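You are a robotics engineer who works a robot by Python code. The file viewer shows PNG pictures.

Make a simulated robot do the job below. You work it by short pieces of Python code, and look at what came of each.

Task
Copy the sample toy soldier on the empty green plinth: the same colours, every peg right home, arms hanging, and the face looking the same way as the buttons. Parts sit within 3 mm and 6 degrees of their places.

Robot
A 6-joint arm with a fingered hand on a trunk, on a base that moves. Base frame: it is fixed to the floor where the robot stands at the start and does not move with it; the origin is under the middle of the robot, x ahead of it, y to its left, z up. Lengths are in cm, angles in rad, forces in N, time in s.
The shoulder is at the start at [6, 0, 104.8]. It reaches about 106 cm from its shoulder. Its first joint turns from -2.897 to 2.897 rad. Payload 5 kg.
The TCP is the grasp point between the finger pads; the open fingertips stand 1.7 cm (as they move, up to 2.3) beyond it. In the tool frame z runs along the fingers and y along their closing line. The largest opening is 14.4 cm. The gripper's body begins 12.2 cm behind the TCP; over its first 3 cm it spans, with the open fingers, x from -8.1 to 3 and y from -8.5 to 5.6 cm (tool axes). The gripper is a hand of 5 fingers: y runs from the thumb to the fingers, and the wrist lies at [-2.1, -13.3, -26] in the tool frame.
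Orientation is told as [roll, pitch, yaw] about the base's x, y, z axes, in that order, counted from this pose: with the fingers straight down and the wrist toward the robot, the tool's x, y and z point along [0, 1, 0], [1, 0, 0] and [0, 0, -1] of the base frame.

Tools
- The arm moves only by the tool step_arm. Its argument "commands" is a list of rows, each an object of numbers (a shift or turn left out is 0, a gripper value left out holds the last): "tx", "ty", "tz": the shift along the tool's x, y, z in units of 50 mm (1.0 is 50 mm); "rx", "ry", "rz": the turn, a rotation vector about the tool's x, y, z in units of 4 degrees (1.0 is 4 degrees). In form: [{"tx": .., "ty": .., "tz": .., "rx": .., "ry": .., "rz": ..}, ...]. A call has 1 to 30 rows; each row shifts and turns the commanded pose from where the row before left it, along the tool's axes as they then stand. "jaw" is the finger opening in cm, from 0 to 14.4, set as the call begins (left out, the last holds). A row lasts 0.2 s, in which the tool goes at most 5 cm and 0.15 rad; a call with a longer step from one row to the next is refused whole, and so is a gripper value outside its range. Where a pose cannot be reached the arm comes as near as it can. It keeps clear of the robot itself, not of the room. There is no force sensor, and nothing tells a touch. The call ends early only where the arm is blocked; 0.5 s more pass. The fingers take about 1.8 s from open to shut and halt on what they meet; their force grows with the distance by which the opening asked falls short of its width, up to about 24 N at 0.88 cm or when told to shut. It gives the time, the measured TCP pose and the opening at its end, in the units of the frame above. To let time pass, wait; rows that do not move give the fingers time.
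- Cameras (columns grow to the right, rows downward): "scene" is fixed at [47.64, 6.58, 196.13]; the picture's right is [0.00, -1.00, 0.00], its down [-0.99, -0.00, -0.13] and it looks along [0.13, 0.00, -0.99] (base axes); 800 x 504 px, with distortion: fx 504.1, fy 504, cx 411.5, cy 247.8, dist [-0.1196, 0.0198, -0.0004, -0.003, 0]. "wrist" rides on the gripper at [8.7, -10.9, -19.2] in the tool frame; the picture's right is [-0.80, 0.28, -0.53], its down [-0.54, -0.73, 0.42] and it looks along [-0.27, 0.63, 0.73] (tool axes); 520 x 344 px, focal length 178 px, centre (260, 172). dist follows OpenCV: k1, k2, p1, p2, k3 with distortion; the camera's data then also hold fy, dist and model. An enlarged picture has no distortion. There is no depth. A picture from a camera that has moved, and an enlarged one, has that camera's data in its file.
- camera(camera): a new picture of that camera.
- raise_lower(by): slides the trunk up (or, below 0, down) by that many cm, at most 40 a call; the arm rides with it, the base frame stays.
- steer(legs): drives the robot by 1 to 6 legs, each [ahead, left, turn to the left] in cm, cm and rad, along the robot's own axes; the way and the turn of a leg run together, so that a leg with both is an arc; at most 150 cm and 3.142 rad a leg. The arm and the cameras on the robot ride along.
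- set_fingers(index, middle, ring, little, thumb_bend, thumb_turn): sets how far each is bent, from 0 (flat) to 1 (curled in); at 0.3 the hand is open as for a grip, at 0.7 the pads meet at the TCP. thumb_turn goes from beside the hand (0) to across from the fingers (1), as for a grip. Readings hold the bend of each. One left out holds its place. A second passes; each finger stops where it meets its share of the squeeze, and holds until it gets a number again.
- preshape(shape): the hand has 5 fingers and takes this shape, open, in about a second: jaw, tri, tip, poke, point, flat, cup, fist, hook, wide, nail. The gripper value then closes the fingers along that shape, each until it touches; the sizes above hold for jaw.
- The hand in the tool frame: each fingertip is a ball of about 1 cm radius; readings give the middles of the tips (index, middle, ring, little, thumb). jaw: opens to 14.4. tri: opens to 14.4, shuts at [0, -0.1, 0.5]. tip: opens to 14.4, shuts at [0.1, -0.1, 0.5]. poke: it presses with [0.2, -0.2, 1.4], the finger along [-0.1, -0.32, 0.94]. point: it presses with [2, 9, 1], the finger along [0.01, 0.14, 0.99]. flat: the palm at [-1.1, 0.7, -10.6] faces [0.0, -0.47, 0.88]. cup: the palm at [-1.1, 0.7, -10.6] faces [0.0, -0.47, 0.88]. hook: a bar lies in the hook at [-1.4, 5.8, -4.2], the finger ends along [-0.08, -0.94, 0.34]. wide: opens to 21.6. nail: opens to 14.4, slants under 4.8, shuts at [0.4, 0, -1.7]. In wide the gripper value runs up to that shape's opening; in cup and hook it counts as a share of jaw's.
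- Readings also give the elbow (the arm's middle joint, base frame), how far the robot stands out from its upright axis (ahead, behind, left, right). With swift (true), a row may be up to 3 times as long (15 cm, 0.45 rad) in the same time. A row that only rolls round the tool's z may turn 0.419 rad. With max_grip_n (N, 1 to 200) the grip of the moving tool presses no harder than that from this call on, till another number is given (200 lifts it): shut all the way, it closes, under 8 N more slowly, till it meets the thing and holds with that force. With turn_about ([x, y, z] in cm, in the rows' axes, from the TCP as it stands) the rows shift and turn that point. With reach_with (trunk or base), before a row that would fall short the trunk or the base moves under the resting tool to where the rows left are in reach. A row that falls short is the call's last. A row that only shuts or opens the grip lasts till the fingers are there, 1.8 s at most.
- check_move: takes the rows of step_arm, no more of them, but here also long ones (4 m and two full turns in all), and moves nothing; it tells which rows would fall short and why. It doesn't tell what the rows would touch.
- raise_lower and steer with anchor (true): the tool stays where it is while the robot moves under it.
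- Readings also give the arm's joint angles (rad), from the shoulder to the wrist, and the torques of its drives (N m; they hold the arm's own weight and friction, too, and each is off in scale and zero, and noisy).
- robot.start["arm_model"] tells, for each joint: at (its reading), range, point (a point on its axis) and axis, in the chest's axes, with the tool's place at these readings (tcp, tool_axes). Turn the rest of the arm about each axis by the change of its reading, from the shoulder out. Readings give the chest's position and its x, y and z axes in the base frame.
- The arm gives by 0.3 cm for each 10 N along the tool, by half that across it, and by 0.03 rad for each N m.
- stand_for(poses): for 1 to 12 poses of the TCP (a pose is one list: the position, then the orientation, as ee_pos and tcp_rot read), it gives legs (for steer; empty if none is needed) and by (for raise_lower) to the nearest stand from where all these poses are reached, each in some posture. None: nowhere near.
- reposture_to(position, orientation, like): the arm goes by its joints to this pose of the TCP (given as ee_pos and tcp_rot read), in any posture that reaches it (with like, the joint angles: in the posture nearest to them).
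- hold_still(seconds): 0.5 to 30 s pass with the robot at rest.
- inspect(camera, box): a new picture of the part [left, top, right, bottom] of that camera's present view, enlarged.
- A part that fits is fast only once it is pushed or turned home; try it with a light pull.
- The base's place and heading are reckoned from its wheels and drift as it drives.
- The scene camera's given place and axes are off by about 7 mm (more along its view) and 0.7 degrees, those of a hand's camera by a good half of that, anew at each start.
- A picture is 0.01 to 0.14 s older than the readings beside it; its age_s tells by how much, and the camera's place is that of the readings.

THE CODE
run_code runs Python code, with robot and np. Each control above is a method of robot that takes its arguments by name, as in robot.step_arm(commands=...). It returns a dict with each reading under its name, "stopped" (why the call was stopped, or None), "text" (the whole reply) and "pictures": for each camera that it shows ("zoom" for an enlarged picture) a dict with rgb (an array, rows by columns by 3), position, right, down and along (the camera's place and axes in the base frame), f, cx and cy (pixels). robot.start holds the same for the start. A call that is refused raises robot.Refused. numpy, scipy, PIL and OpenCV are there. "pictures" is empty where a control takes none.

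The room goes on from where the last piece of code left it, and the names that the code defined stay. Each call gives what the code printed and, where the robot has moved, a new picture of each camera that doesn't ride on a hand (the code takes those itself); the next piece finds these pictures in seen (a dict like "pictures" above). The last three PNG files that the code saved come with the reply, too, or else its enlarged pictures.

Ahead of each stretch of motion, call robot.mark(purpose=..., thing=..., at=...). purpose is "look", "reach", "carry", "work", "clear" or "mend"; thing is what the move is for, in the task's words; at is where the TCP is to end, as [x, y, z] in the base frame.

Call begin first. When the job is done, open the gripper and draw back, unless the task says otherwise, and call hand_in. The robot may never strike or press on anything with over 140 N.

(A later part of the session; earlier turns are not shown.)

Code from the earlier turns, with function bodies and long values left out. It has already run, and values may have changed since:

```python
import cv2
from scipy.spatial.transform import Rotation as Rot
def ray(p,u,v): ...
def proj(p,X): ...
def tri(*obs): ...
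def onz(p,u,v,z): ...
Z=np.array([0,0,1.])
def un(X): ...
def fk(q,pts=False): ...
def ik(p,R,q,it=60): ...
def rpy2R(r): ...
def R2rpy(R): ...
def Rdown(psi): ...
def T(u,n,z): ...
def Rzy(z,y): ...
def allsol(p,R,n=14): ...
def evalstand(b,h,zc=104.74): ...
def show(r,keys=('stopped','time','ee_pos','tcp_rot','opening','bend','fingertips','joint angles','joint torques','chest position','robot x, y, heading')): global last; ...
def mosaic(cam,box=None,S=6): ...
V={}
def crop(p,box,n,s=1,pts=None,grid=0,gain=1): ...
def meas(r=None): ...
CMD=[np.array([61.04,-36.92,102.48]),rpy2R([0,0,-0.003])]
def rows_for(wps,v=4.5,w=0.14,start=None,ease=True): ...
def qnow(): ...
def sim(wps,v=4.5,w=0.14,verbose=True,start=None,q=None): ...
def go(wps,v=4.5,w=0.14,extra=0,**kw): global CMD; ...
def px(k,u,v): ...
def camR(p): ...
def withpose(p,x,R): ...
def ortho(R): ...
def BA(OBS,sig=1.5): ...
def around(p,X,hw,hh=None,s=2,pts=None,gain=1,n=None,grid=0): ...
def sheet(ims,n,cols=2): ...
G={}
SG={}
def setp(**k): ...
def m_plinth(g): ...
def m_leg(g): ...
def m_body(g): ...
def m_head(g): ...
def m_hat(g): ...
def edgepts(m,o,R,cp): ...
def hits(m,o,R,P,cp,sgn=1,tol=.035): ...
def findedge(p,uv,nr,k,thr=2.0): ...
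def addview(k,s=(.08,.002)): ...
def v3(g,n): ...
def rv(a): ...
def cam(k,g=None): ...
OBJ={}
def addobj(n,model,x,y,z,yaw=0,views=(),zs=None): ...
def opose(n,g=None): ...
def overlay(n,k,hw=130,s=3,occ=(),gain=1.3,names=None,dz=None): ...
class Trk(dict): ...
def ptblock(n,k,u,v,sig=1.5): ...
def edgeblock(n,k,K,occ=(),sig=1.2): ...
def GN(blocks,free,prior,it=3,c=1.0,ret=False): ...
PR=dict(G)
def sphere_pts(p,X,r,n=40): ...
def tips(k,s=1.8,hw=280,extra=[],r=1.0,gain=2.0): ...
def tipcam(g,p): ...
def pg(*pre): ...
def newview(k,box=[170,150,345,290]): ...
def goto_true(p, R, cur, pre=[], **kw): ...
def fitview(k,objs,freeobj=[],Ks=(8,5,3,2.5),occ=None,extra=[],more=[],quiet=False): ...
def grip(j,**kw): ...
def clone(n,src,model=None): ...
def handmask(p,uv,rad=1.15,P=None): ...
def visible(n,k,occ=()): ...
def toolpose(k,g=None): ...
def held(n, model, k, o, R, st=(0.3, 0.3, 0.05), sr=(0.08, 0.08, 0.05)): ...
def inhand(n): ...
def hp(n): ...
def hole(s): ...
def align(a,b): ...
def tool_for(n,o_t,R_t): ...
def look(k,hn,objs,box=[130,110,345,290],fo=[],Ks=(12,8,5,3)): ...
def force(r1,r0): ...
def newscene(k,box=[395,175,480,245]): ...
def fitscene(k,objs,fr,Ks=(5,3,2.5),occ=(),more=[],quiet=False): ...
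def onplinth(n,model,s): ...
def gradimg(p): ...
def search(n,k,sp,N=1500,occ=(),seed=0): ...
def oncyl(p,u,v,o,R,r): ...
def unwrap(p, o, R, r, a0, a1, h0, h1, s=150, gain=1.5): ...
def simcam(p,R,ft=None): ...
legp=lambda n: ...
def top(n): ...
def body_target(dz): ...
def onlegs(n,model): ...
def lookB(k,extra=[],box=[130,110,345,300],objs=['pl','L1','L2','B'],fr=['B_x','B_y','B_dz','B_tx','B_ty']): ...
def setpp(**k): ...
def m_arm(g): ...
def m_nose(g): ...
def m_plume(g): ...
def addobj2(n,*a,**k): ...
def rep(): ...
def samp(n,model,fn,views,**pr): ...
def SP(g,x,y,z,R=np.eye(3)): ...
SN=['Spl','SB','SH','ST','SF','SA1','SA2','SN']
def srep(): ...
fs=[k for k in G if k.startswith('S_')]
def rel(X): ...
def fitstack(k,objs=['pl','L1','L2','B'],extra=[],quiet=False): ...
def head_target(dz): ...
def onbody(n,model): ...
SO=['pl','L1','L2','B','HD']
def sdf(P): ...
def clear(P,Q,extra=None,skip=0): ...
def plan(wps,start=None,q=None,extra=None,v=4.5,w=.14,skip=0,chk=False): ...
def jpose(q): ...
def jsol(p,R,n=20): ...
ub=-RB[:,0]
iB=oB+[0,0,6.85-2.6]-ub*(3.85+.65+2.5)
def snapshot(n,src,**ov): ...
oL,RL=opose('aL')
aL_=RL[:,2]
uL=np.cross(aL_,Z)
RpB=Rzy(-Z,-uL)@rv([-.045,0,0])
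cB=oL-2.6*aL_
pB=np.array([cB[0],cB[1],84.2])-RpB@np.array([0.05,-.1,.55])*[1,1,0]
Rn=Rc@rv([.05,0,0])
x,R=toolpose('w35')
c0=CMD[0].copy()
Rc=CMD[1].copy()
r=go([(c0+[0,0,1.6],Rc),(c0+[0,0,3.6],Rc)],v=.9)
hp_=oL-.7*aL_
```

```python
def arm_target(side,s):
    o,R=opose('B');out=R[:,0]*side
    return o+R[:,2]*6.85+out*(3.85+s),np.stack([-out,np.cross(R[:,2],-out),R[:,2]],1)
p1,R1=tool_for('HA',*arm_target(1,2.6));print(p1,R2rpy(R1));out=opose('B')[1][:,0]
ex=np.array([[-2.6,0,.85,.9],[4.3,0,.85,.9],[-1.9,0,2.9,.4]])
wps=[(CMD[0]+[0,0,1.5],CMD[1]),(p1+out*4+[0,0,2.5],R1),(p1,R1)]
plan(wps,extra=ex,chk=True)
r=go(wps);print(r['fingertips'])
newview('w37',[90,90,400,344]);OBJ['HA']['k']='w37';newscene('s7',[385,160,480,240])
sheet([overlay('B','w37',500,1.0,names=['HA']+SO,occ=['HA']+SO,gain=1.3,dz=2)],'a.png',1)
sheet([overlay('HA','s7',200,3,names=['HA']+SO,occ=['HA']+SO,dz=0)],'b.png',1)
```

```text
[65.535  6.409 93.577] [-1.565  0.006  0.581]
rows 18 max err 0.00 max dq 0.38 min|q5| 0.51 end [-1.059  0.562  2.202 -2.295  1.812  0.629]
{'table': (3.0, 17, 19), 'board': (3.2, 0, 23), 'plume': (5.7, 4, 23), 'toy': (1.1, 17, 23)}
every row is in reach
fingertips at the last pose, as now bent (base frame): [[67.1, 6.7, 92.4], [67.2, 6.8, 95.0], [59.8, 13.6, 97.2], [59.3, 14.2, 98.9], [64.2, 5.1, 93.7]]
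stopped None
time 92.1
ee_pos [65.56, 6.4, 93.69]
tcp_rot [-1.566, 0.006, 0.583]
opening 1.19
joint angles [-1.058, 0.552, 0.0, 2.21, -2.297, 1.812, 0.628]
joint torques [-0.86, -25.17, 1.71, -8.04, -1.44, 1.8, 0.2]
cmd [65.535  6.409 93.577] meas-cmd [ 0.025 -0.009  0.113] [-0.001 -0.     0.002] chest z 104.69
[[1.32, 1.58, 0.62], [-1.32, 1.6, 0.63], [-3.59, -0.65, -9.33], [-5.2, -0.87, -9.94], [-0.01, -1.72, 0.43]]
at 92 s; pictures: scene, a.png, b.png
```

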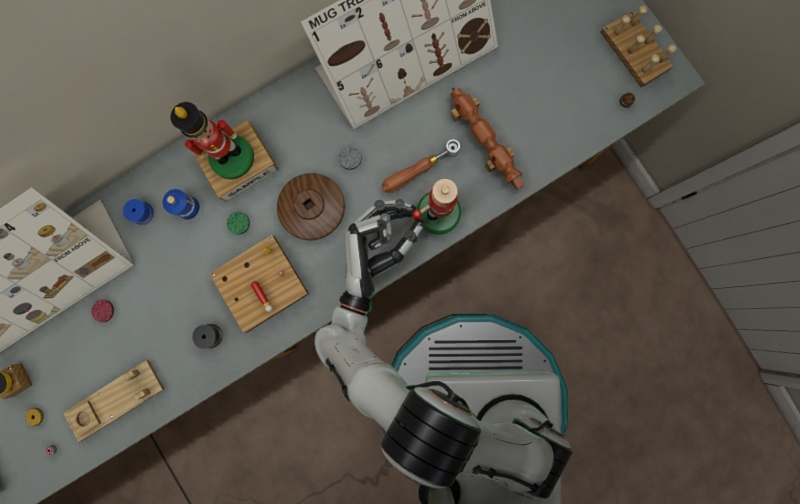

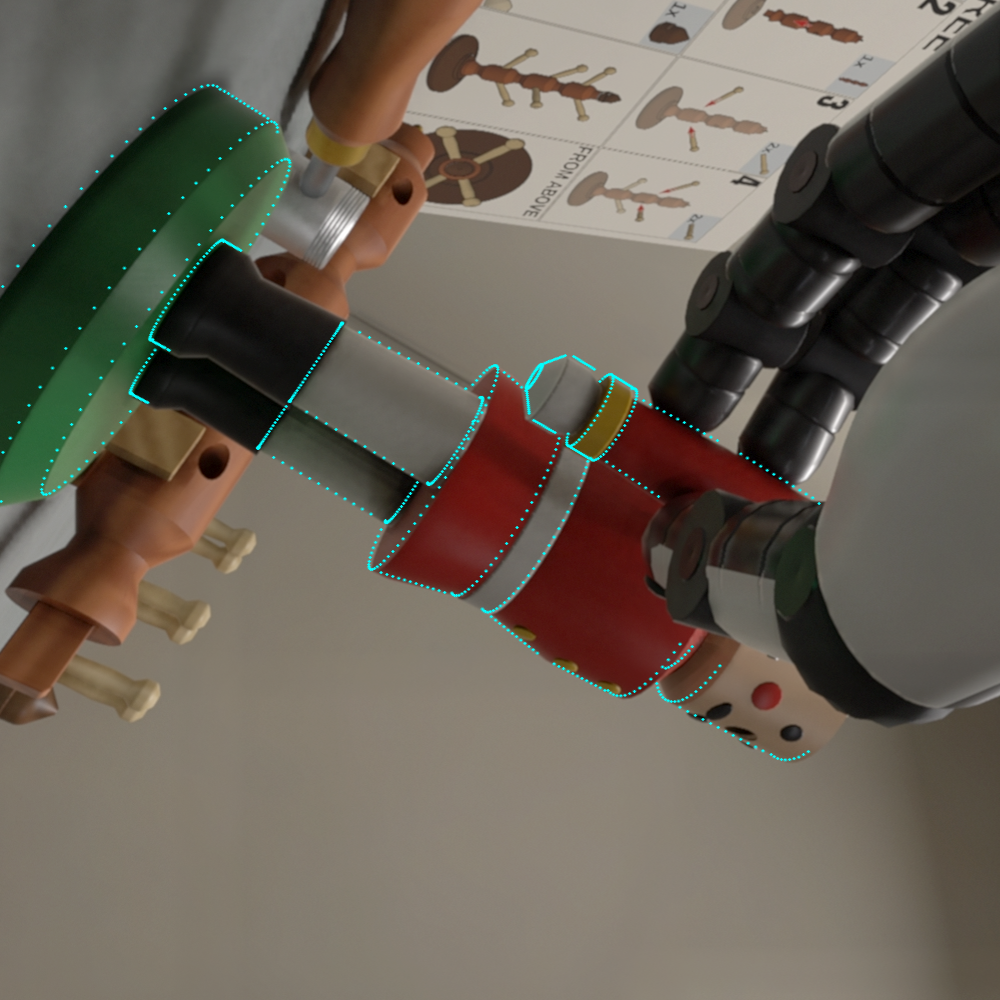

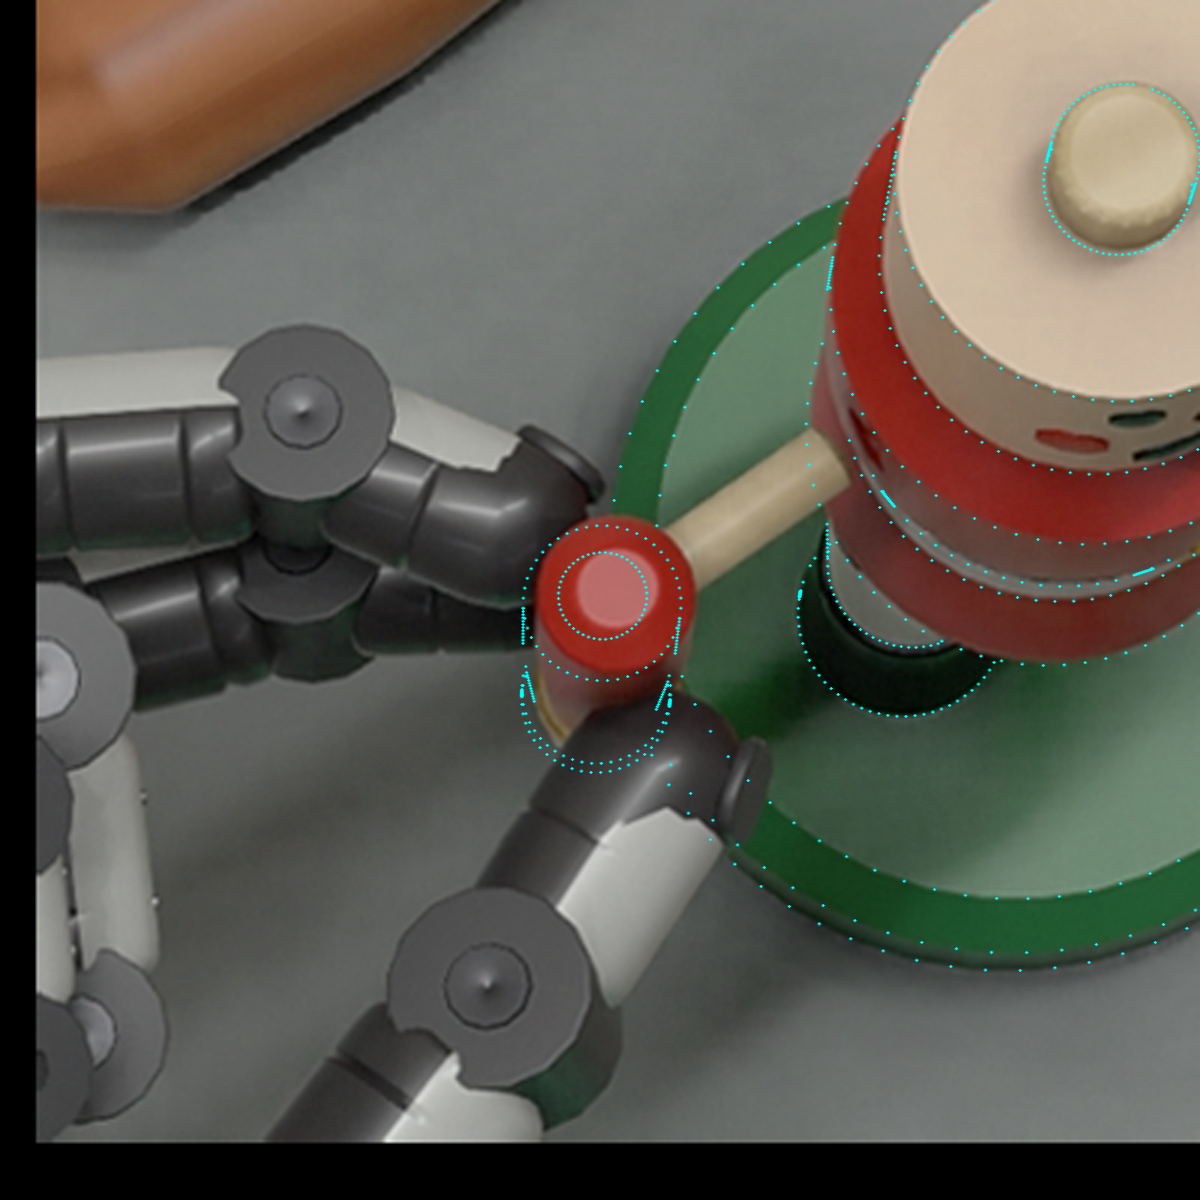

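```python
setpp(g_r=(.39,.05),g_l=(2.95,.3),g_h=(.70,.02))
def m_peg(g):
    return dict(prof=[(g['g_r'],.85),(g['g_r'],g['g_l']-.06)],circ=[(g['g_r'],g['g_l']-.06,0,'sil')],sil=[0],small=True)
def pegof(n,arm):
    def pose(g):
        o,R=opose(arm,g);return o-R[:,2]*g['g_h'],R[:,[1,2,0]]
    OBJ[n]=dict(m=m_peg,pose=pose,views=[])
pegof('HP','HA')
def m_shole(g):return dict(prof=[(.01,-.02),(.01,-.01)],circ=[],sil=[])
def sidehole_pts(side,r=.5):
    o,R=opose('B');a=np.arange(40)*2*np.pi/40;y=r*np.cos(a);return o+np.stack([side*np.sqrt(2.885**2-y*y),y,6.146+r*np.sin(a)],1)@R.T
SG['HA_r0']=.05;SG['HA_r1']=SG['HA_r2']=.05;SG['HA_t0']=SG['HA_t1']=SG['HA_t2']=.2
def fingermask(ks,kw):
    # hide in the scene view what the thumb and fingers cover
    x,R=toolpose(kw);p=cam(ks);ft=np.array(V[kw]['read']['fingertips']);M=[]
    for f,d in((ft[4],[0,-2.2,-3.5]),(ft[0],[0,2,-3.5]),(ft[1],[0,2,-3.5])):
        if f[2]<-3:continue
        Q=np.vstack([sphere_pts(p,x+R@f,1.15),sphere_pts(p,x+R@(f+[0,np.sign(d[1])*.5,.5]),.95),sphere_pts(p,x+R@(f+d),1.4)])
        M.append((cv2.convexHull(Q.astype(np.float32))[:,0],(x+R@f)[2]))
    V[ks]['fm']=M
_vis=visible
def visible(n,k,occ=()):
    p,uv,nr,ok=_vis(n,k,occ)
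    if 'fm' in p:
        P=edgepts(OBJ[n]['m'](G),*opose(n),p['position'])[0]
        for pg_,z in p['fm']:ok&=np.array([cv2.pointPolygonTest(pg_,(float(a),float(b)),False)<0 for a,b in uv])|(P[:,2]>z+.3)
    return p,uv,nr,ok
STK=['pl_x','pl_y','pl_a']+legp('L1')+legp('L2')+legp('B')+['B_dz','HD_x','HD_y','HD_dz']
def fit2(kw,ks,hobj,fr,Ks=(8,5,4,3,2.5),objs=None,quiet=False,sobj=None,extra=[]):
    objs=objs or SO;al=objs+hobj
    fr=[f'{kw}_{a}{i}' for a in'tr' for i in range(3)]+fr
    for K in Ks:
        fingermask(ks,kw)
        EB=[b for b in[edgeblock(n,kw,K,al) for n in al]+[edgeblock(n,ks,K,al,sig=.8) for n in(sobj or al)] if b]
        sd=GN(EB+extra,fr,PR,it=3,c=max(.6,K/4))
    if not quiet:
        print([(b.name,len(b(G)),round(float(np.median(np.abs(b(G)))*b.sig),2)) for b in EB]);print({k:(round(float(G[k]),3),round(float(sd[k]),3)) for k in fr})
    return sd
for a in hp('HA')+['pl_x','pl_y','pl_a']:PR[a]=G[a]
fitview('w37',SO,Ks=(8,5,3),occ=SO+['HA'])
fit2('w37','s7',['HA'],hp('HA')+STK,quiet=True)
fit2('w37','s7',['HA','HP'],hp('HA')+STK+['g_r','g_l'],Ks=(6,4,3,2.5))
def armerr(side,n='HA'):
    ot,Rt=arm_target(side,0);o,R=opose(n);tip=o-R[:,2]*G['g_h']+R[:,0]*G['g_l'];hm=ot-Rt[:,2]*G['g_h']+Rt[:,0]*(3.85-2.885)
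    print('origin (in,lat,up)',Rt.T@(o-ot),'tip to mouth',Rt.T@(tip-hm),'rot deg (about peg, pitch, about arm)',np.degrees(Rot.from_matrix(Rt.T@R).as_rotvec()))
armerr(1)
def armpics(kw,ks,side,hobj=['HA','HP']):
    al=SO+hobj;pts=[]
    for n in al:
        p,uv,nr,ok=visible(n,ks,al);pts.append((uv[ok],(0,255,255)))
    pts.append((proj(p,sidehole_pts(side)),(255,255,0)))
    a=around(p,opose('B')[0]+opose('B')[1][:,0]*side*3+[0,0,6],160,s=2.5,pts=pts,gain=1.3);pts=[]
    for n in al:
        p,uv,nr,ok=visible(n,kw,al);pts.append((uv[ok],(0,255,255)))
    pts.append((proj(p,sidehole_pts(side)),(255,255,0)))
    b=around(p,opose('B')[0]+opose('B')[1][:,0]*side*2+[0,0,3],333,s=1.2,pts=pts,gain=1.3)
    sheet([a,b],'a.png',2)
armpics('w37','s7',1)
sheet([unwrap(cam('s7'),*opose('B'),2.885,-20,20,5,7.4,200),unwrap(cam('w37'),*opose('B'),2.885,60,110,3,7.4,150),unwrap(cam('w37'),*opose('HD'),2.4,-60,10,0,4.4,150)],'b.png',3)
```

```text
[(('pl', 'w37'), 155, 0.37), (('L1', 'w37'), 168, 0.39), (('L2', 'w37'), 84, 0.48), (('B', 'w37'), 174, 0.88), (('HD', 'w37'), 41, 0.96)]
{'w37_t0': (0.079, 0.012), 'w37_t1': (-0.039, 0.008), 'w37_t2': (-0.078, 0.005), 'w37_r0': (0.002, 0.001), 'w37_r1': (-0.001, 0.001), 'w37_r2': (-0.001, 0.001)}
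[(('pl', 'w37'), 153, 0.33), (('L1', 'w37'), 165, 0.25), (('L2', 'w37'), 83, 0.31), (('B', 'w37'), 156, 0.55), (('HD', 'w37'), 41, 0.34), (('HA', 'w37'), 213, 0.73), (('pl', 's7'), 121, 0.15), (('L1', 's7'), 90, 0.09), (('B', 's7'), 173, 0.24), (('HD', 's7'), 234, 0.14), (('HA', 's7'), 171, 0.61), (('HP', 's7'), 55, 0.07)]
{'w37_t0': (0.039, 0.014), 'w37_t1': (-0.034, 0.008), 'w37_t2': (-0.078, 0.005), 'w37_r0': (0.001, 0.001), 'w37_r1': (-0.002, 0.001), 'w37_r2': (0.002, 0.001), 'HA_t0': (-2.601, 0.005), 'HA_t1': (-0.077, 0.01), 'HA_t2': (0.994, 0.014), 'HA_r0': (-0.021, 0.003), 'HA_r1': (0.006, 0.002), 'HA_r2': (-0.006, 0.002), 'pl_x': (69.509, 0.005), 'pl_y': (0.311, 0.004), 'pl_a': (-1.021, 0.013), 'L1_x': (0.006, 0.008), 'L1_y': (-0.006, 0.022), 'L1_tx': (0.001, 0.001), 'L1_ty': (0.003, 0.002), 'L2_x': (0.002, 0.027), 'L2_y': (-0.006, 0.022), 'L2_tx': (-0.001, 0.005), 'L2_ty': (0.003, 0.005), 'B_x': (0.038, 0.007), 'B_y': (-0.046, 0.006), 'B_tx': (0.0, 0.001), 'B_ty': (-0.001, 0.001), 'B_dz': (0.072, 0.006), 'HD_x': (0.012, 0.008), 'HD_y': (-0.029, 0.007), 'HD_dz': (0.101, 0.011), 'g_r': (0.389, 0.005), 'g_l': (3.046, 0.008)}
origin (in,lat,up) [-2.511  0.058  0.336] tip to mouth [-0.433  0.131  0.324] rot deg (about peg, pitch, about arm) [-0.263  0.214  1.438]
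at 92 s; pictures: a.png, b.png
```

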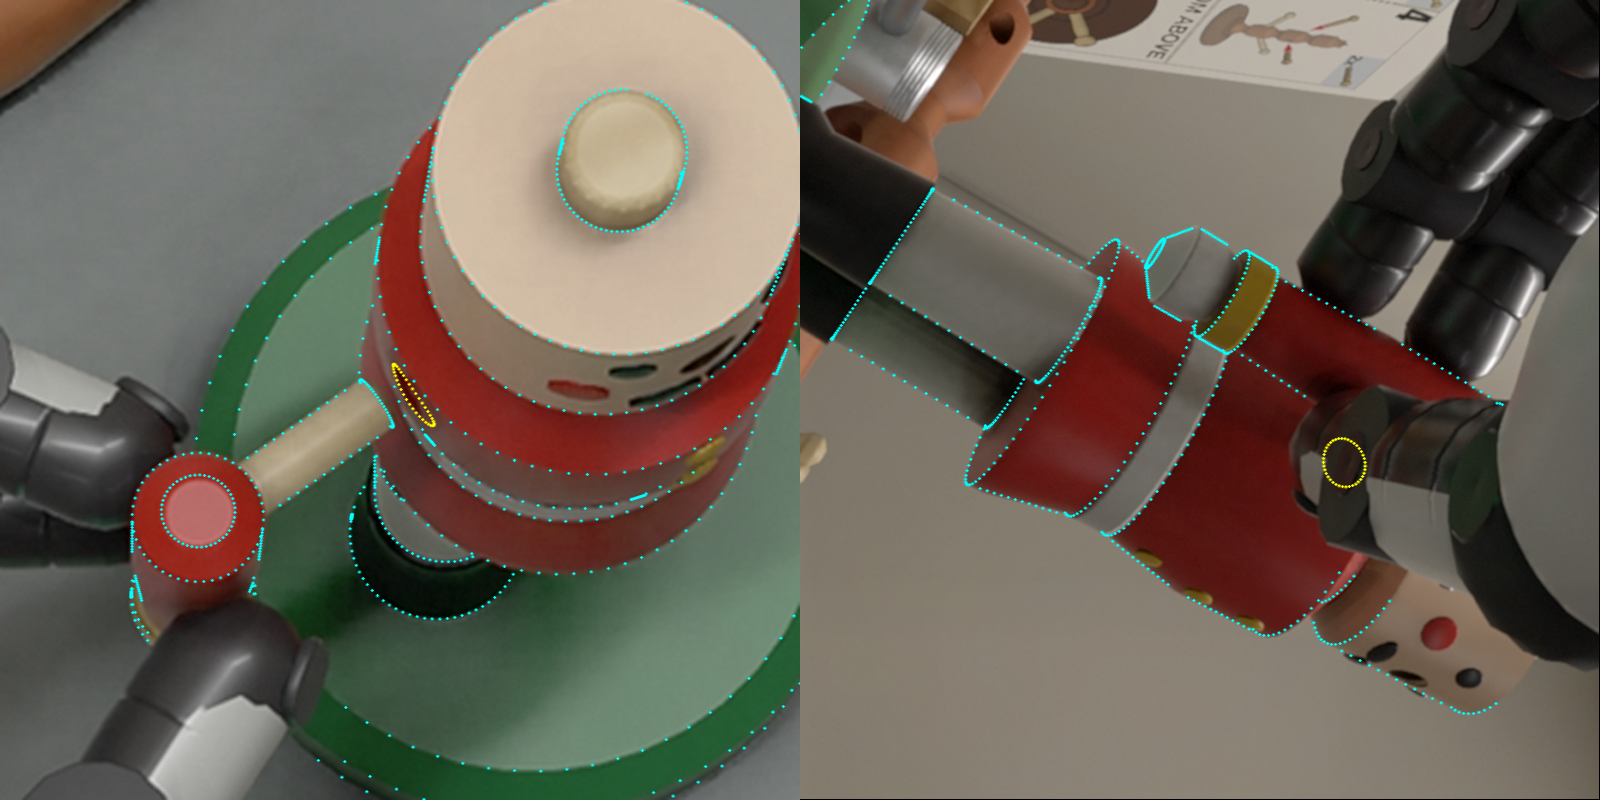

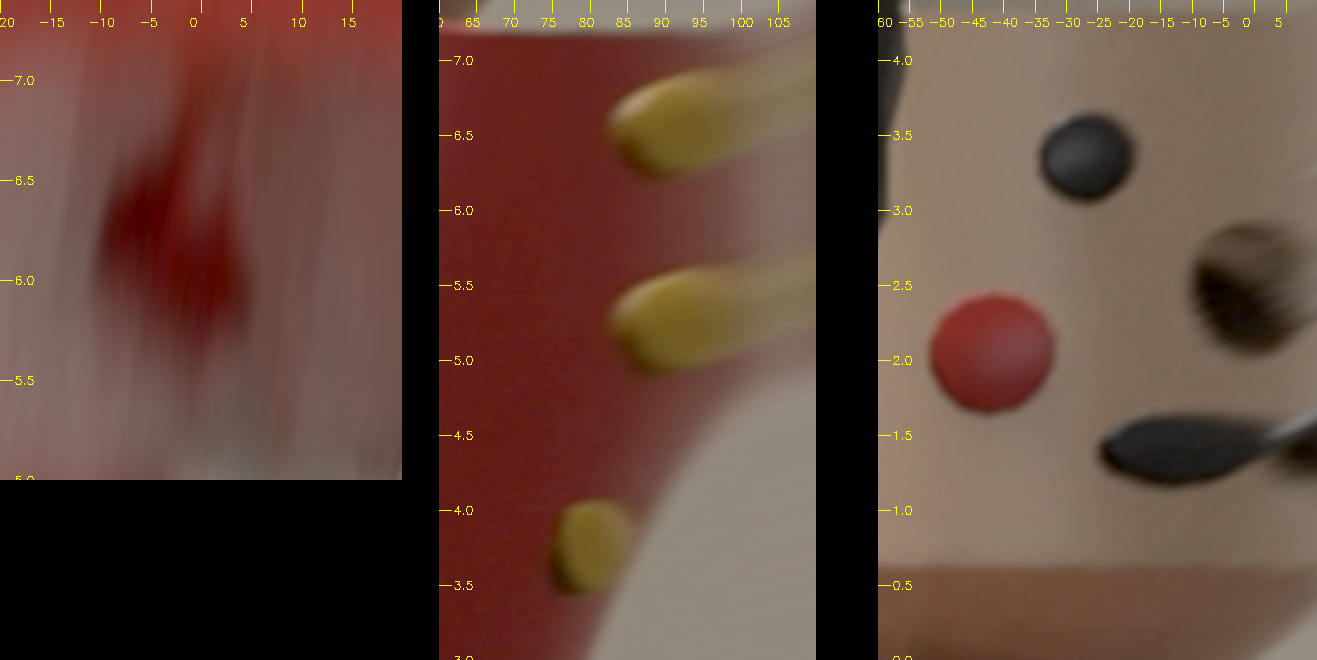

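```python
Gj=dict(G)
fitview('w37',SO+['HA'],['HA_t0','HA_t1','HA_t2','HA_r1','HA_r2','B_dz','B_x','B_y','B_tx','B_ty'],Ks=(4,3,2.5),occ=SO+['HA']);armerr(1)
G.update(Gj)
# refit the sample's arm height with present models
for a in fs:PR[a]=G[a]
G['S_x']+=.19;G['S_y']+=.1;G['S_z']-=.07
for K in(5,3,2.5):
    EB=[b for b in(edgeblock(n,k,K,SN) for n in SN for k in OBJ[n]['views']) if b]
    sd=GN(EB,fs,PR,it=3,c=max(.6,K/4))
print({k:(round(float(G[k]),3)) for k in fs},G['S_ah']-G['S_hb'])
sheet([unwrap(cam('w24'),*opose('B'),2.885,-20,20,5,7.4,200),unwrap(cam('w18'),*opose('body'),2.885,179,219,5,7.4,200),unwrap(cam('w4'),*opose('blue'),2.885,164,204,5,7.4,200)],'b.png',3)
newscene('s7b',[205,255,290,325])
oLh=opose('aL')[0]-.7*aL_;oLh[2]=G['zb'];a=np.arange(24)*2*np.pi/24
around(cam('s7b'),oLh,50,s=8,pts=[(proj(cam('s7b'),oLh+.5*np.stack([np.cos(a),np.sin(a),0*a],1)),(0,255,255))],n='c.png')
sheet([around(cam('w37'),opose('HA')[0]-[0,0,6],130,s=6,gain=1.5,pts=[(lambda v:(v[1][v[3]],(0,255,255)))(visible(n,'w37',['HA','B'])) for n in('HA','B')])],'a.png',1)
```

```text
[(('pl', 'w37'), 151, 0.32), (('L1', 'w37'), 165, 0.25), (('L2', 'w37'), 83, 0.3), (('B', 'w37'), 154, 0.5), (('HD', 'w37'), 40, 0.2), (('HA', 'w37'), 218, 0.67)]
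{'w37_t0': (0.044, 0.015), 'w37_t1': (-0.016, 0.011), 'w37_t2': (-0.082, 0.005), 'w37_r0': (0.001, 0.001), 'w37_r1': (-0.002, 0.001), 'w37_r2': (0.0, 0.002), 'HA_t0': (-2.649, 0.014), 'HA_t1': (0.04, 0.044), 'HA_t2': (1.132, 0.076), 'HA_r1': (0.002, 0.008), 'HA_r2': (-0.009, 0.004), 'B_dz': (0.073, 0.009), 'B_x': (0.03, 0.027), 'B_y': (-0.043, 0.021), 'B_tx': (-0.003, 0.002), 'B_ty': (-0.003, 0.002)}
origin (in,lat,up) [-2.353  0.19   0.4  ] tip to mouth [-0.275  0.256  0.39 ] rot deg (about peg, pitch, about arm) [-0.467  0.173  1.35 ]
{'S_x': 81.867, 'S_y': 48.249, 'S_z': 85.066, 'S_a': 2.13, 'S_hb': 9.26, 'S_hh': 17.239, 'S_ht': 21.654, 'S_hf': 25.903, 'S_ax': 3.853, 'S_ah': 16.095, 'S_ny': 2.565, 'S_nh': 19.855} 6.835858530419278
at 92 s; pictures: b.png, c.png, a.png
```

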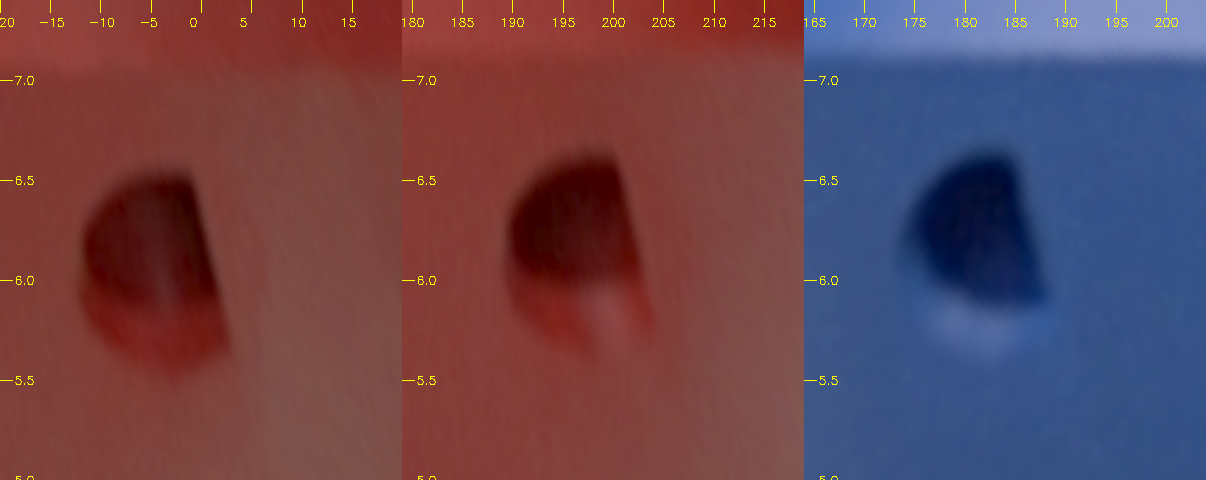

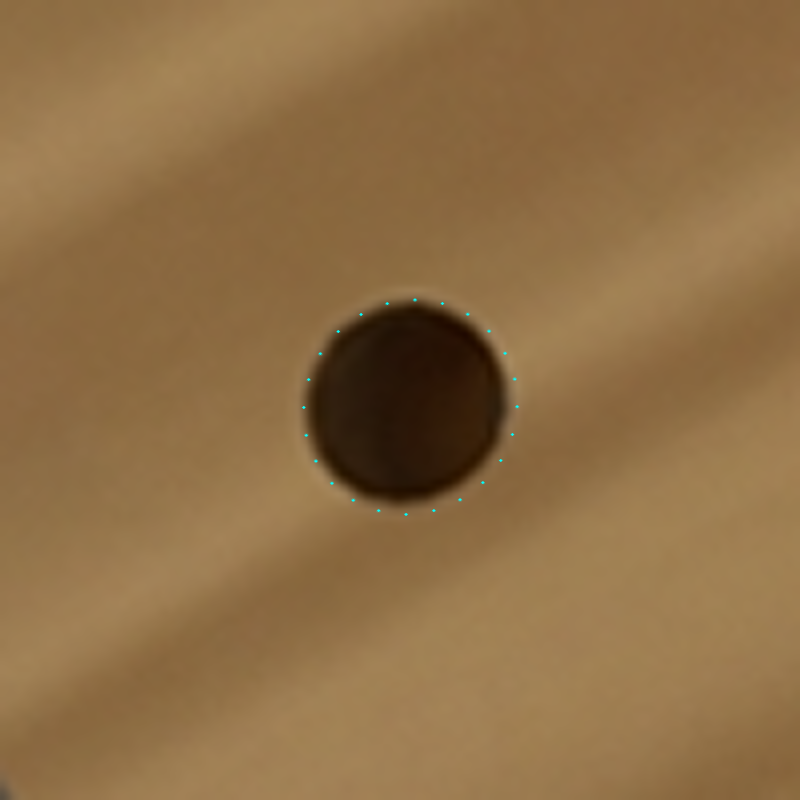

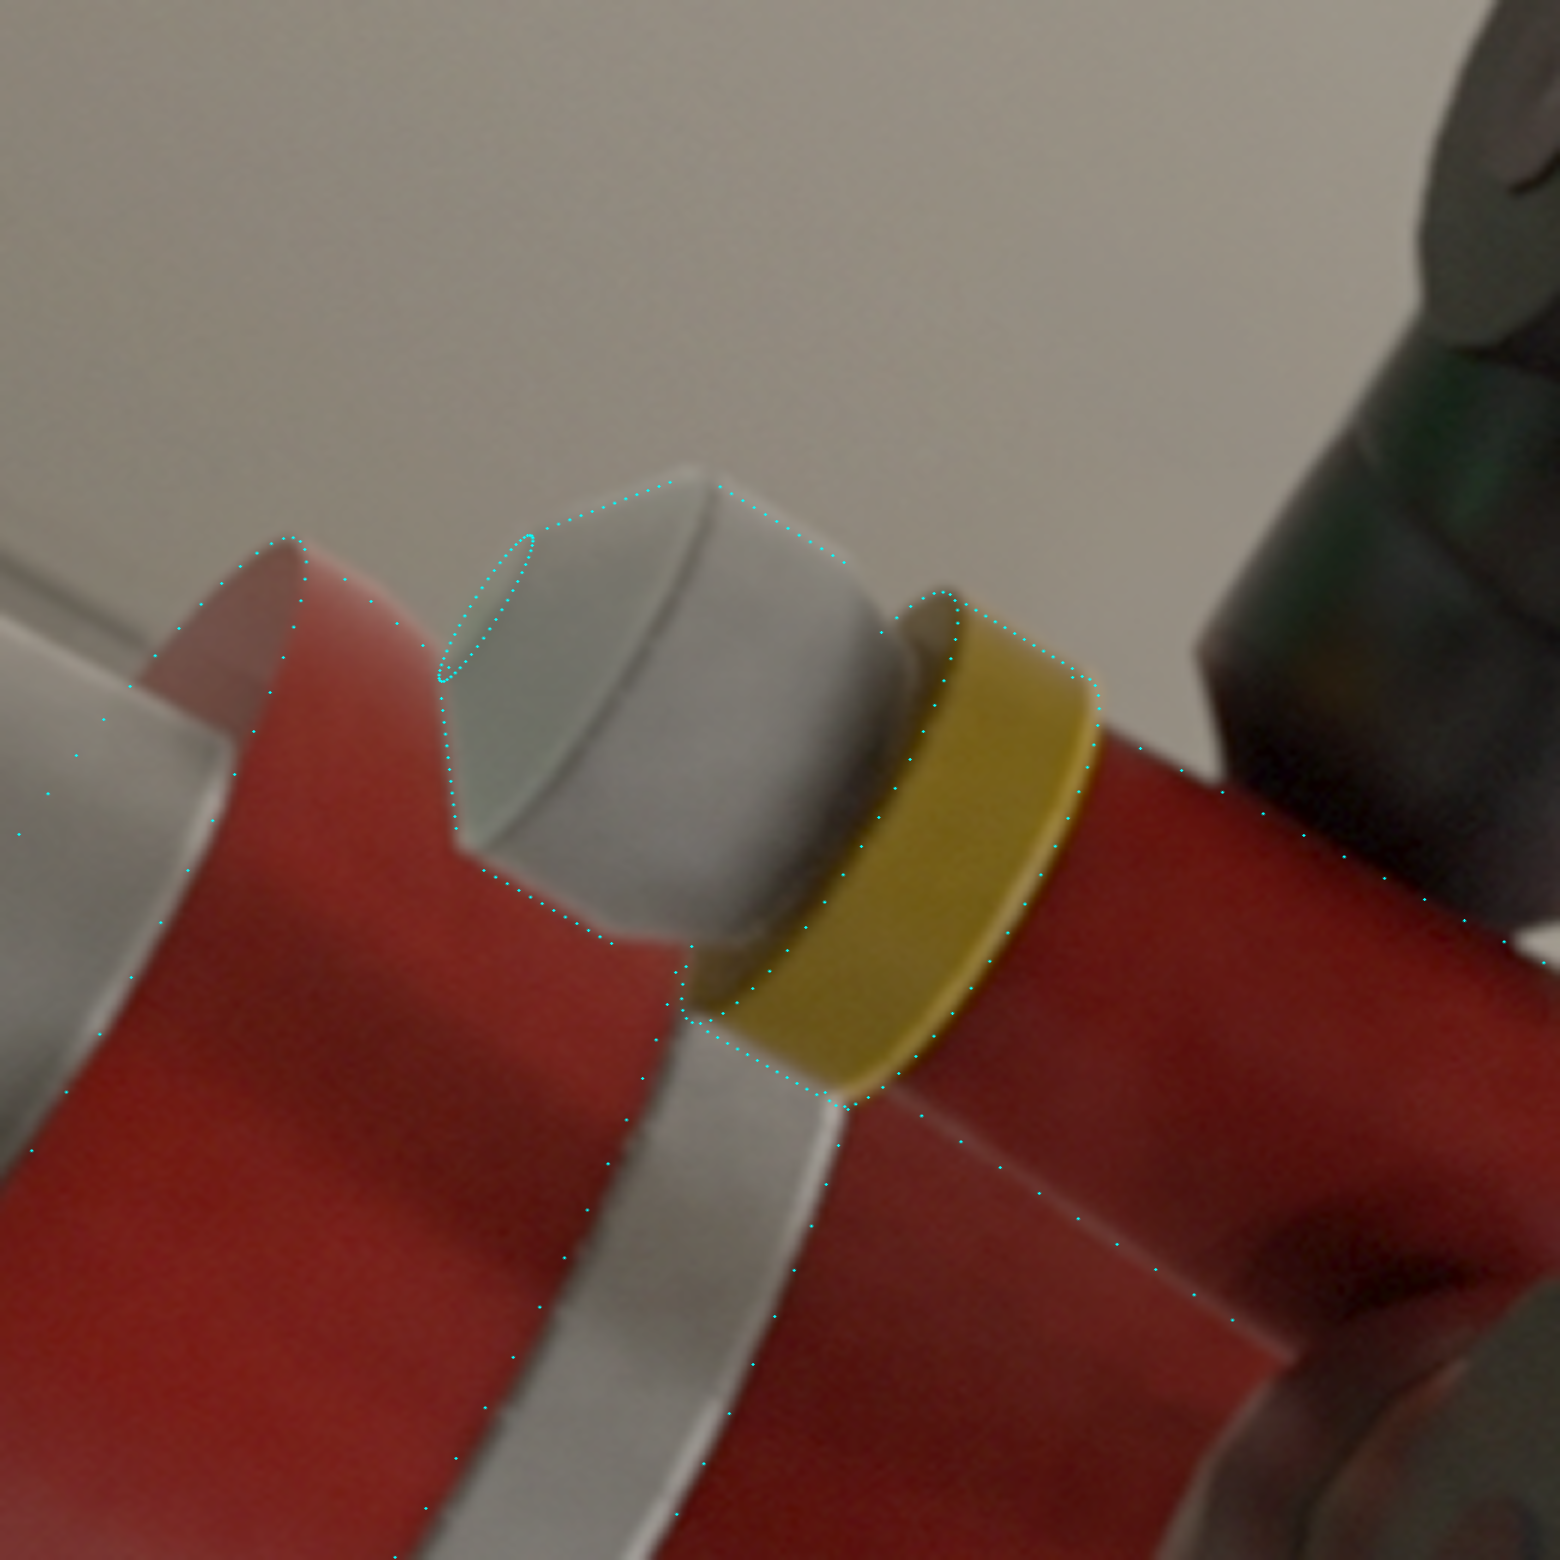

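```python
G['g_h']=PR['g_h']=.68
def arm_target(side,s):
    o,R=opose('B');out=R[:,0]*side
    return o+R[:,2]*6.83+out*(3.85+s),np.stack([-out,np.cross(R[:,2],-out),R[:,2]],1)
fit2('w37','s7',['HA','HP'],hp('HA')+STK,Ks=(4,3,2.5),quiet=True);armerr(1)
p1,R1=tool_for('HA',*arm_target(1,2.35))
r=goto_true(p1,R1,toolpose('w37'),v=.3,w=.02)
cnt=[38]
def look2(side,hobj=['HA','HP'],hn='HA',fr=None,pics=True):
    i=cnt[0];cnt[0]+=1;kw,ks=f'w{i}',f'sv{i}'
    newview(kw,[90,110,360,344]);OBJ[hn]['k']=kw;newscene(ks,[395,160,490,240])
    for a in hp(hn)+['pl_x','pl_y','pl_a']:PR[a]=G[a]
    fitview(kw,SO,Ks=(10,6,4),occ=SO+hobj,quiet=True)
    fit2(kw,ks,hobj,hp(hn)+STK,Ks=(7,5,4,3),quiet=True);fit2(kw,ks,hobj,hp(hn)+STK,Ks=(2.5,),quiet=True)
    print(kw,'tool',toolpose(kw)[0],'inhand',inhand(hn)[0],np.degrees(v3(G,hn+'_r')));print({a:round(float(G[a]),3) for a in STK})
    return kw,ks
kw,ks=look2(1);armerr(1);armpics(kw,ks,1)
```

```text
origin (in,lat,up) [-2.513  0.057  0.356] tip to mouth [-0.435  0.126  0.345] rot deg (about peg, pitch, about arm) [-0.269  0.208  1.363]
stopped None
time 93.0
ee_pos [65.52, 6.17, 93.31]
tcp_rot [-1.569, 0.004, 0.561]
opening 1.19
joint angles [-1.056, 0.576, 0.0, 2.19, -2.29, 1.829, 0.623]
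joint torques [0.23, -25.3, 1.0, -8.13, -1.43, 1.87, 0.26]
cmd [65.614  6.252 93.217] meas-cmd [-0.094 -0.082  0.093] [-0.002  0.002  0.004] chest z 104.69
w38 tool [65.629  6.318 93.458] inhand [-2.589 -0.096  0.944] [-1.232  0.21  -0.373]
{'pl_x': 69.517, 'pl_y': 0.308, 'pl_a': -1.022, 'L1_x': 0.006, 'L1_y': -0.01, 'L1_tx': 0.0, 'L1_ty': 0.002, 'L2_x': 0.001, 'L2_y': -0.01, 'L2_tx': -0.002, 'L2_ty': 0.003, 'B_x': 0.038, 'B_y': -0.044, 'B_tx': 0.001, 'B_ty': -0.001, 'B_dz': 0.068, 'HD_x': 0.012, 'HD_y': -0.028, 'HD_dz': 0.099}
origin (in,lat,up) [-2.419 -0.044 -0.11 ] tip to mouth [-0.335 -0.035 -0.1  ] rot deg (about peg, pitch, about arm) [-0.19  -0.188  0.208]
at 93 s; pictures: scene, a.png
```

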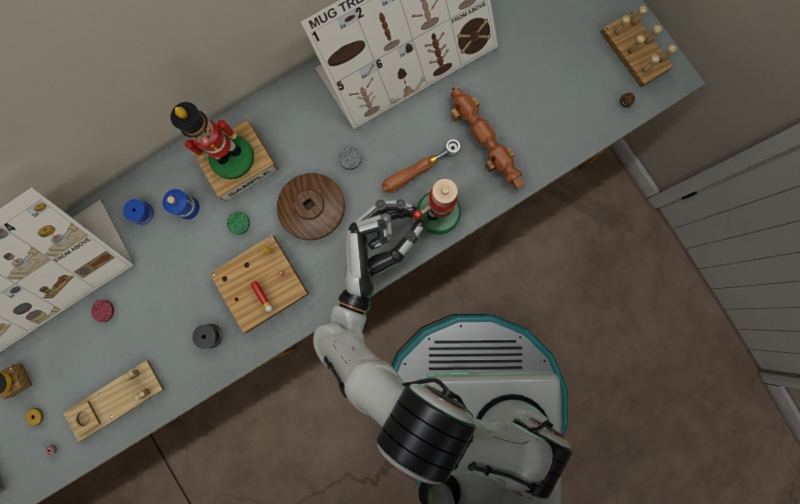

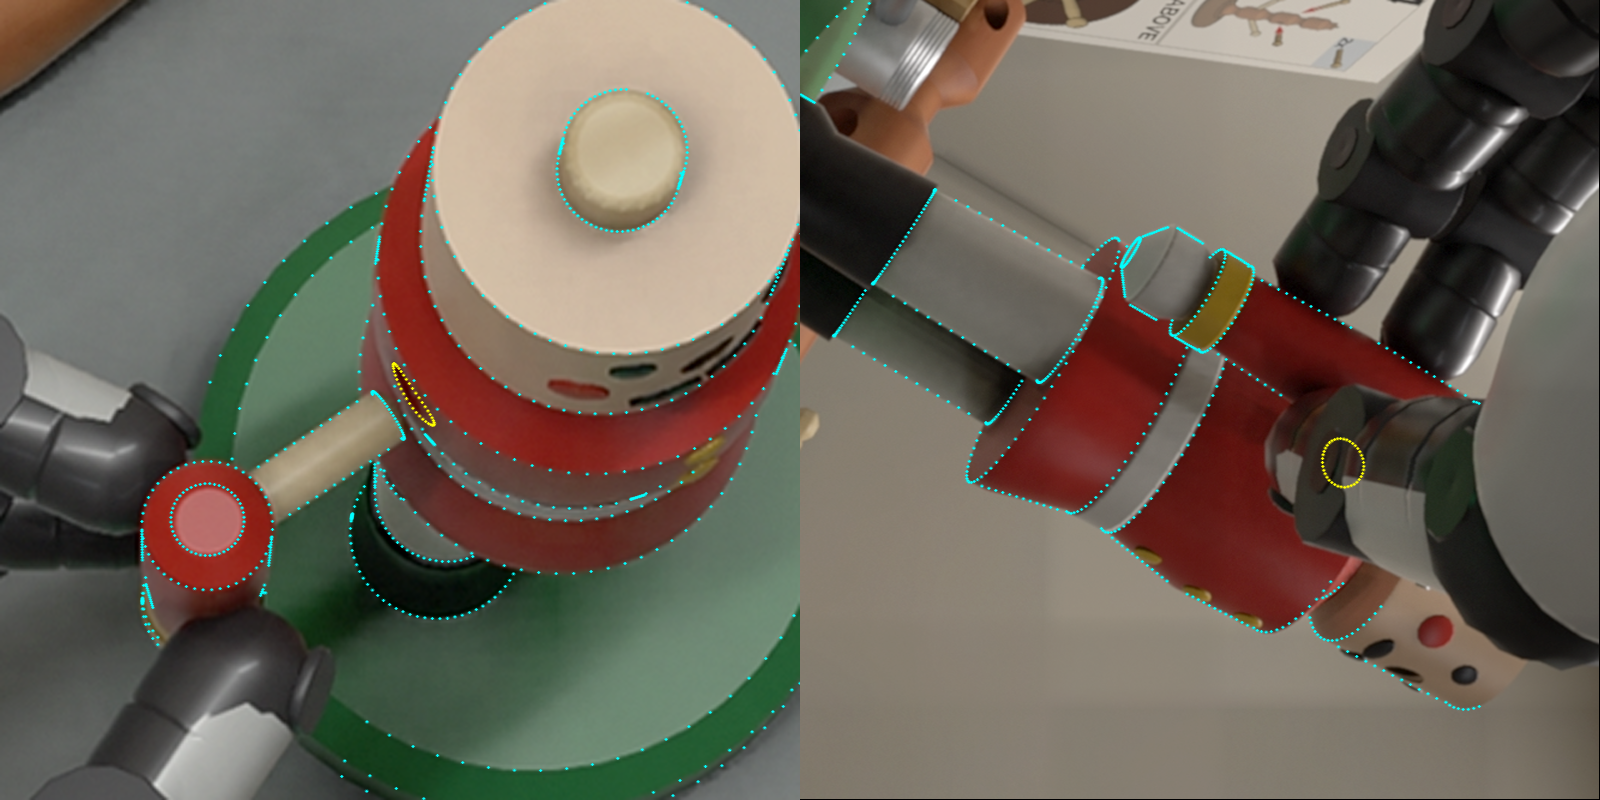

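```python
robot.mark(purpose='work',thing='first arm',at=tool_for('HA',*arm_target(1,0))[0].tolist())
def nudge(side,d,rot=(0,0,0),v=.25,**kw):
    Rt=arm_target(side,0)[1];D=Rt@rv(np.radians(rot))@Rt.T
    piv=opose('HA')[0]-Rt[:,2]*.68+Rt[:,0]*2;x=toolpose(OBJ['HA']['k'])[0]
    return go([(CMD[0]+Rt@np.array(d,float)+(D@(x-piv)-(x-piv)),D@CMD[1])],v=v,w=.02,**kw)
nudge(1,[.33,.03,.07])
kw,ks=look2(1);armerr(1);armpics(kw,ks,1)
```

```text
stopped None
time 93.7
ee_pos [65.87, 5.85, 93.4]
tcp_rot [-1.569, 0.004, 0.562]
opening 1.19
joint angles [-1.047, 0.572, 0.0, 2.196, -2.295, 1.824, 0.627]
joint torques [0.12, -25.55, 1.21, -8.37, -1.57, 1.84, 0.22]
cmd [65.821  5.993 93.287] meas-cmd [ 0.049 -0.143  0.113] [-0.002  0.002  0.005] chest z 104.69
w39 tool [65.846  6.038 93.492] inhand [-2.588 -0.092  0.961] [-1.105  0.295 -0.363]
{'pl_x': 69.516, 'pl_y': 0.309, 'pl_a': -1.022, 'L1_x': 0.008, 'L1_y': -0.009, 'L1_tx': -0.0, 'L1_ty': 0.002, 'L2_x': 0.001, 'L2_y': -0.009, 'L2_tx': -0.003, 'L2_ty': 0.002, 'B_x': 0.038, 'B_y': -0.044, 'B_tx': 0.001, 'B_ty': -0.001, 'B_dz': 0.07, 'HD_x': 0.01, 'HD_y': -0.028, 'HD_dz': 0.102}
origin (in,lat,up) [-2.047 -0.01  -0.082] tip to mouth [ 0.035 -0.003 -0.078] rot deg (about peg, pitch, about arm) [-0.216 -0.069  0.195]
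at 94 s; pictures: scene, a.png
```

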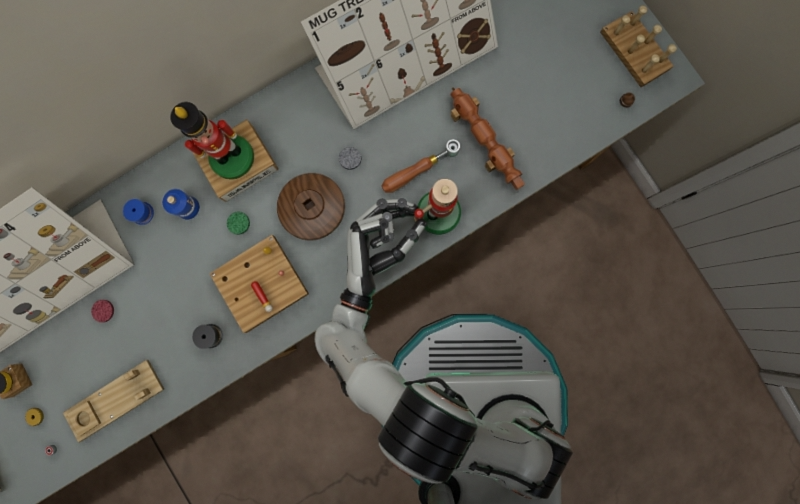

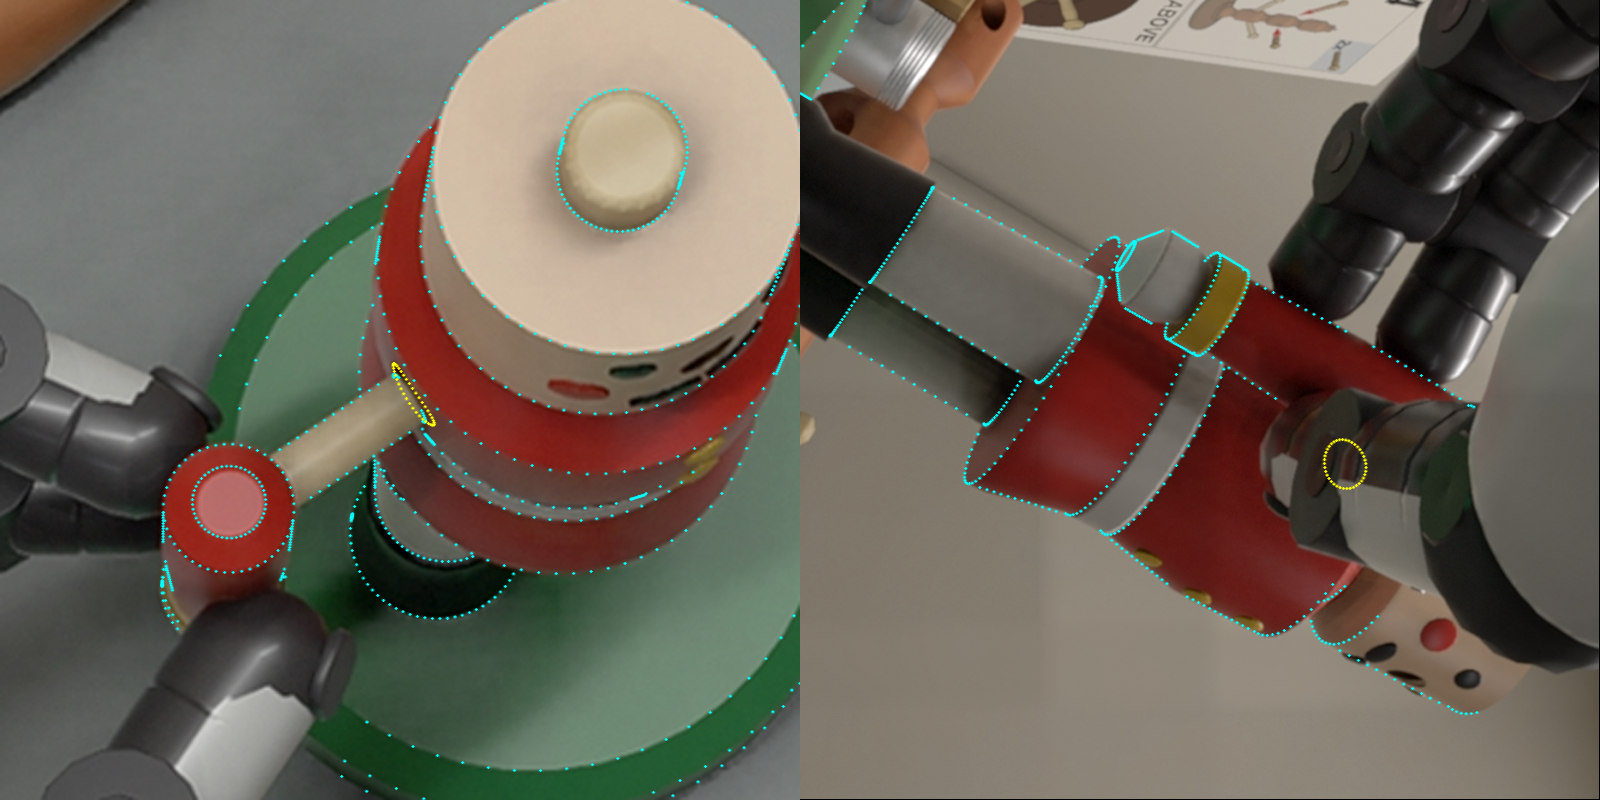

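```python
Rt=arm_target(1,0)[1];c0=CMD[0].copy();Rc=CMD[1].copy()
r=go([(c0+Rt@[.02,0,.08],Rc),(c0+Rt@[.5,0,.08],Rc)],v=.17)
kw,ks=look2(1);armerr(1);armpics(kw,ks,1)
```

```text
stopped None
time 94.9
ee_pos [66.11, 5.54, 93.48]
tcp_rot [-1.568, 0.004, 0.56]
opening 1.18
joint angles [-1.037, 0.565, 0.0, 2.203, -2.302, 1.82, 0.632]
joint torques [-0.25, -24.92, 1.28, -8.82, -1.55, 1.99, 0.12]
cmd [66.097  5.576 93.367] meas-cmd [ 0.013 -0.036  0.113] [-0.001  0.003  0.003] chest z 104.69
w40 tool [66.109  5.582 93.621] inhand [-2.575 -0.097  0.967] [-1.442  0.597 -0.351]
{'pl_x': 69.517, 'pl_y': 0.306, 'pl_a': -1.022, 'L1_x': 0.013, 'L1_y': -0.013, 'L1_tx': -0.001, 'L1_ty': 0.001, 'L2_x': 0.003, 'L2_y': -0.013, 'L2_tx': -0.002, 'L2_ty': 0.003, 'B_x': 0.01, 'B_y': -0.031, 'B_tx': 0.001, 'B_ty': -0.003, 'B_dz': 0.067, 'HD_x': 0.013, 'HD_y': -0.027, 'HD_dz': 0.1}
origin (in,lat,up) [-1.49  -0.019  0.039] tip to mouth [0.588 0.005 0.027] rot deg (about peg, pitch, about arm) [-0.29   0.23   0.509]
at 95 s; pictures: scene, a.png
```

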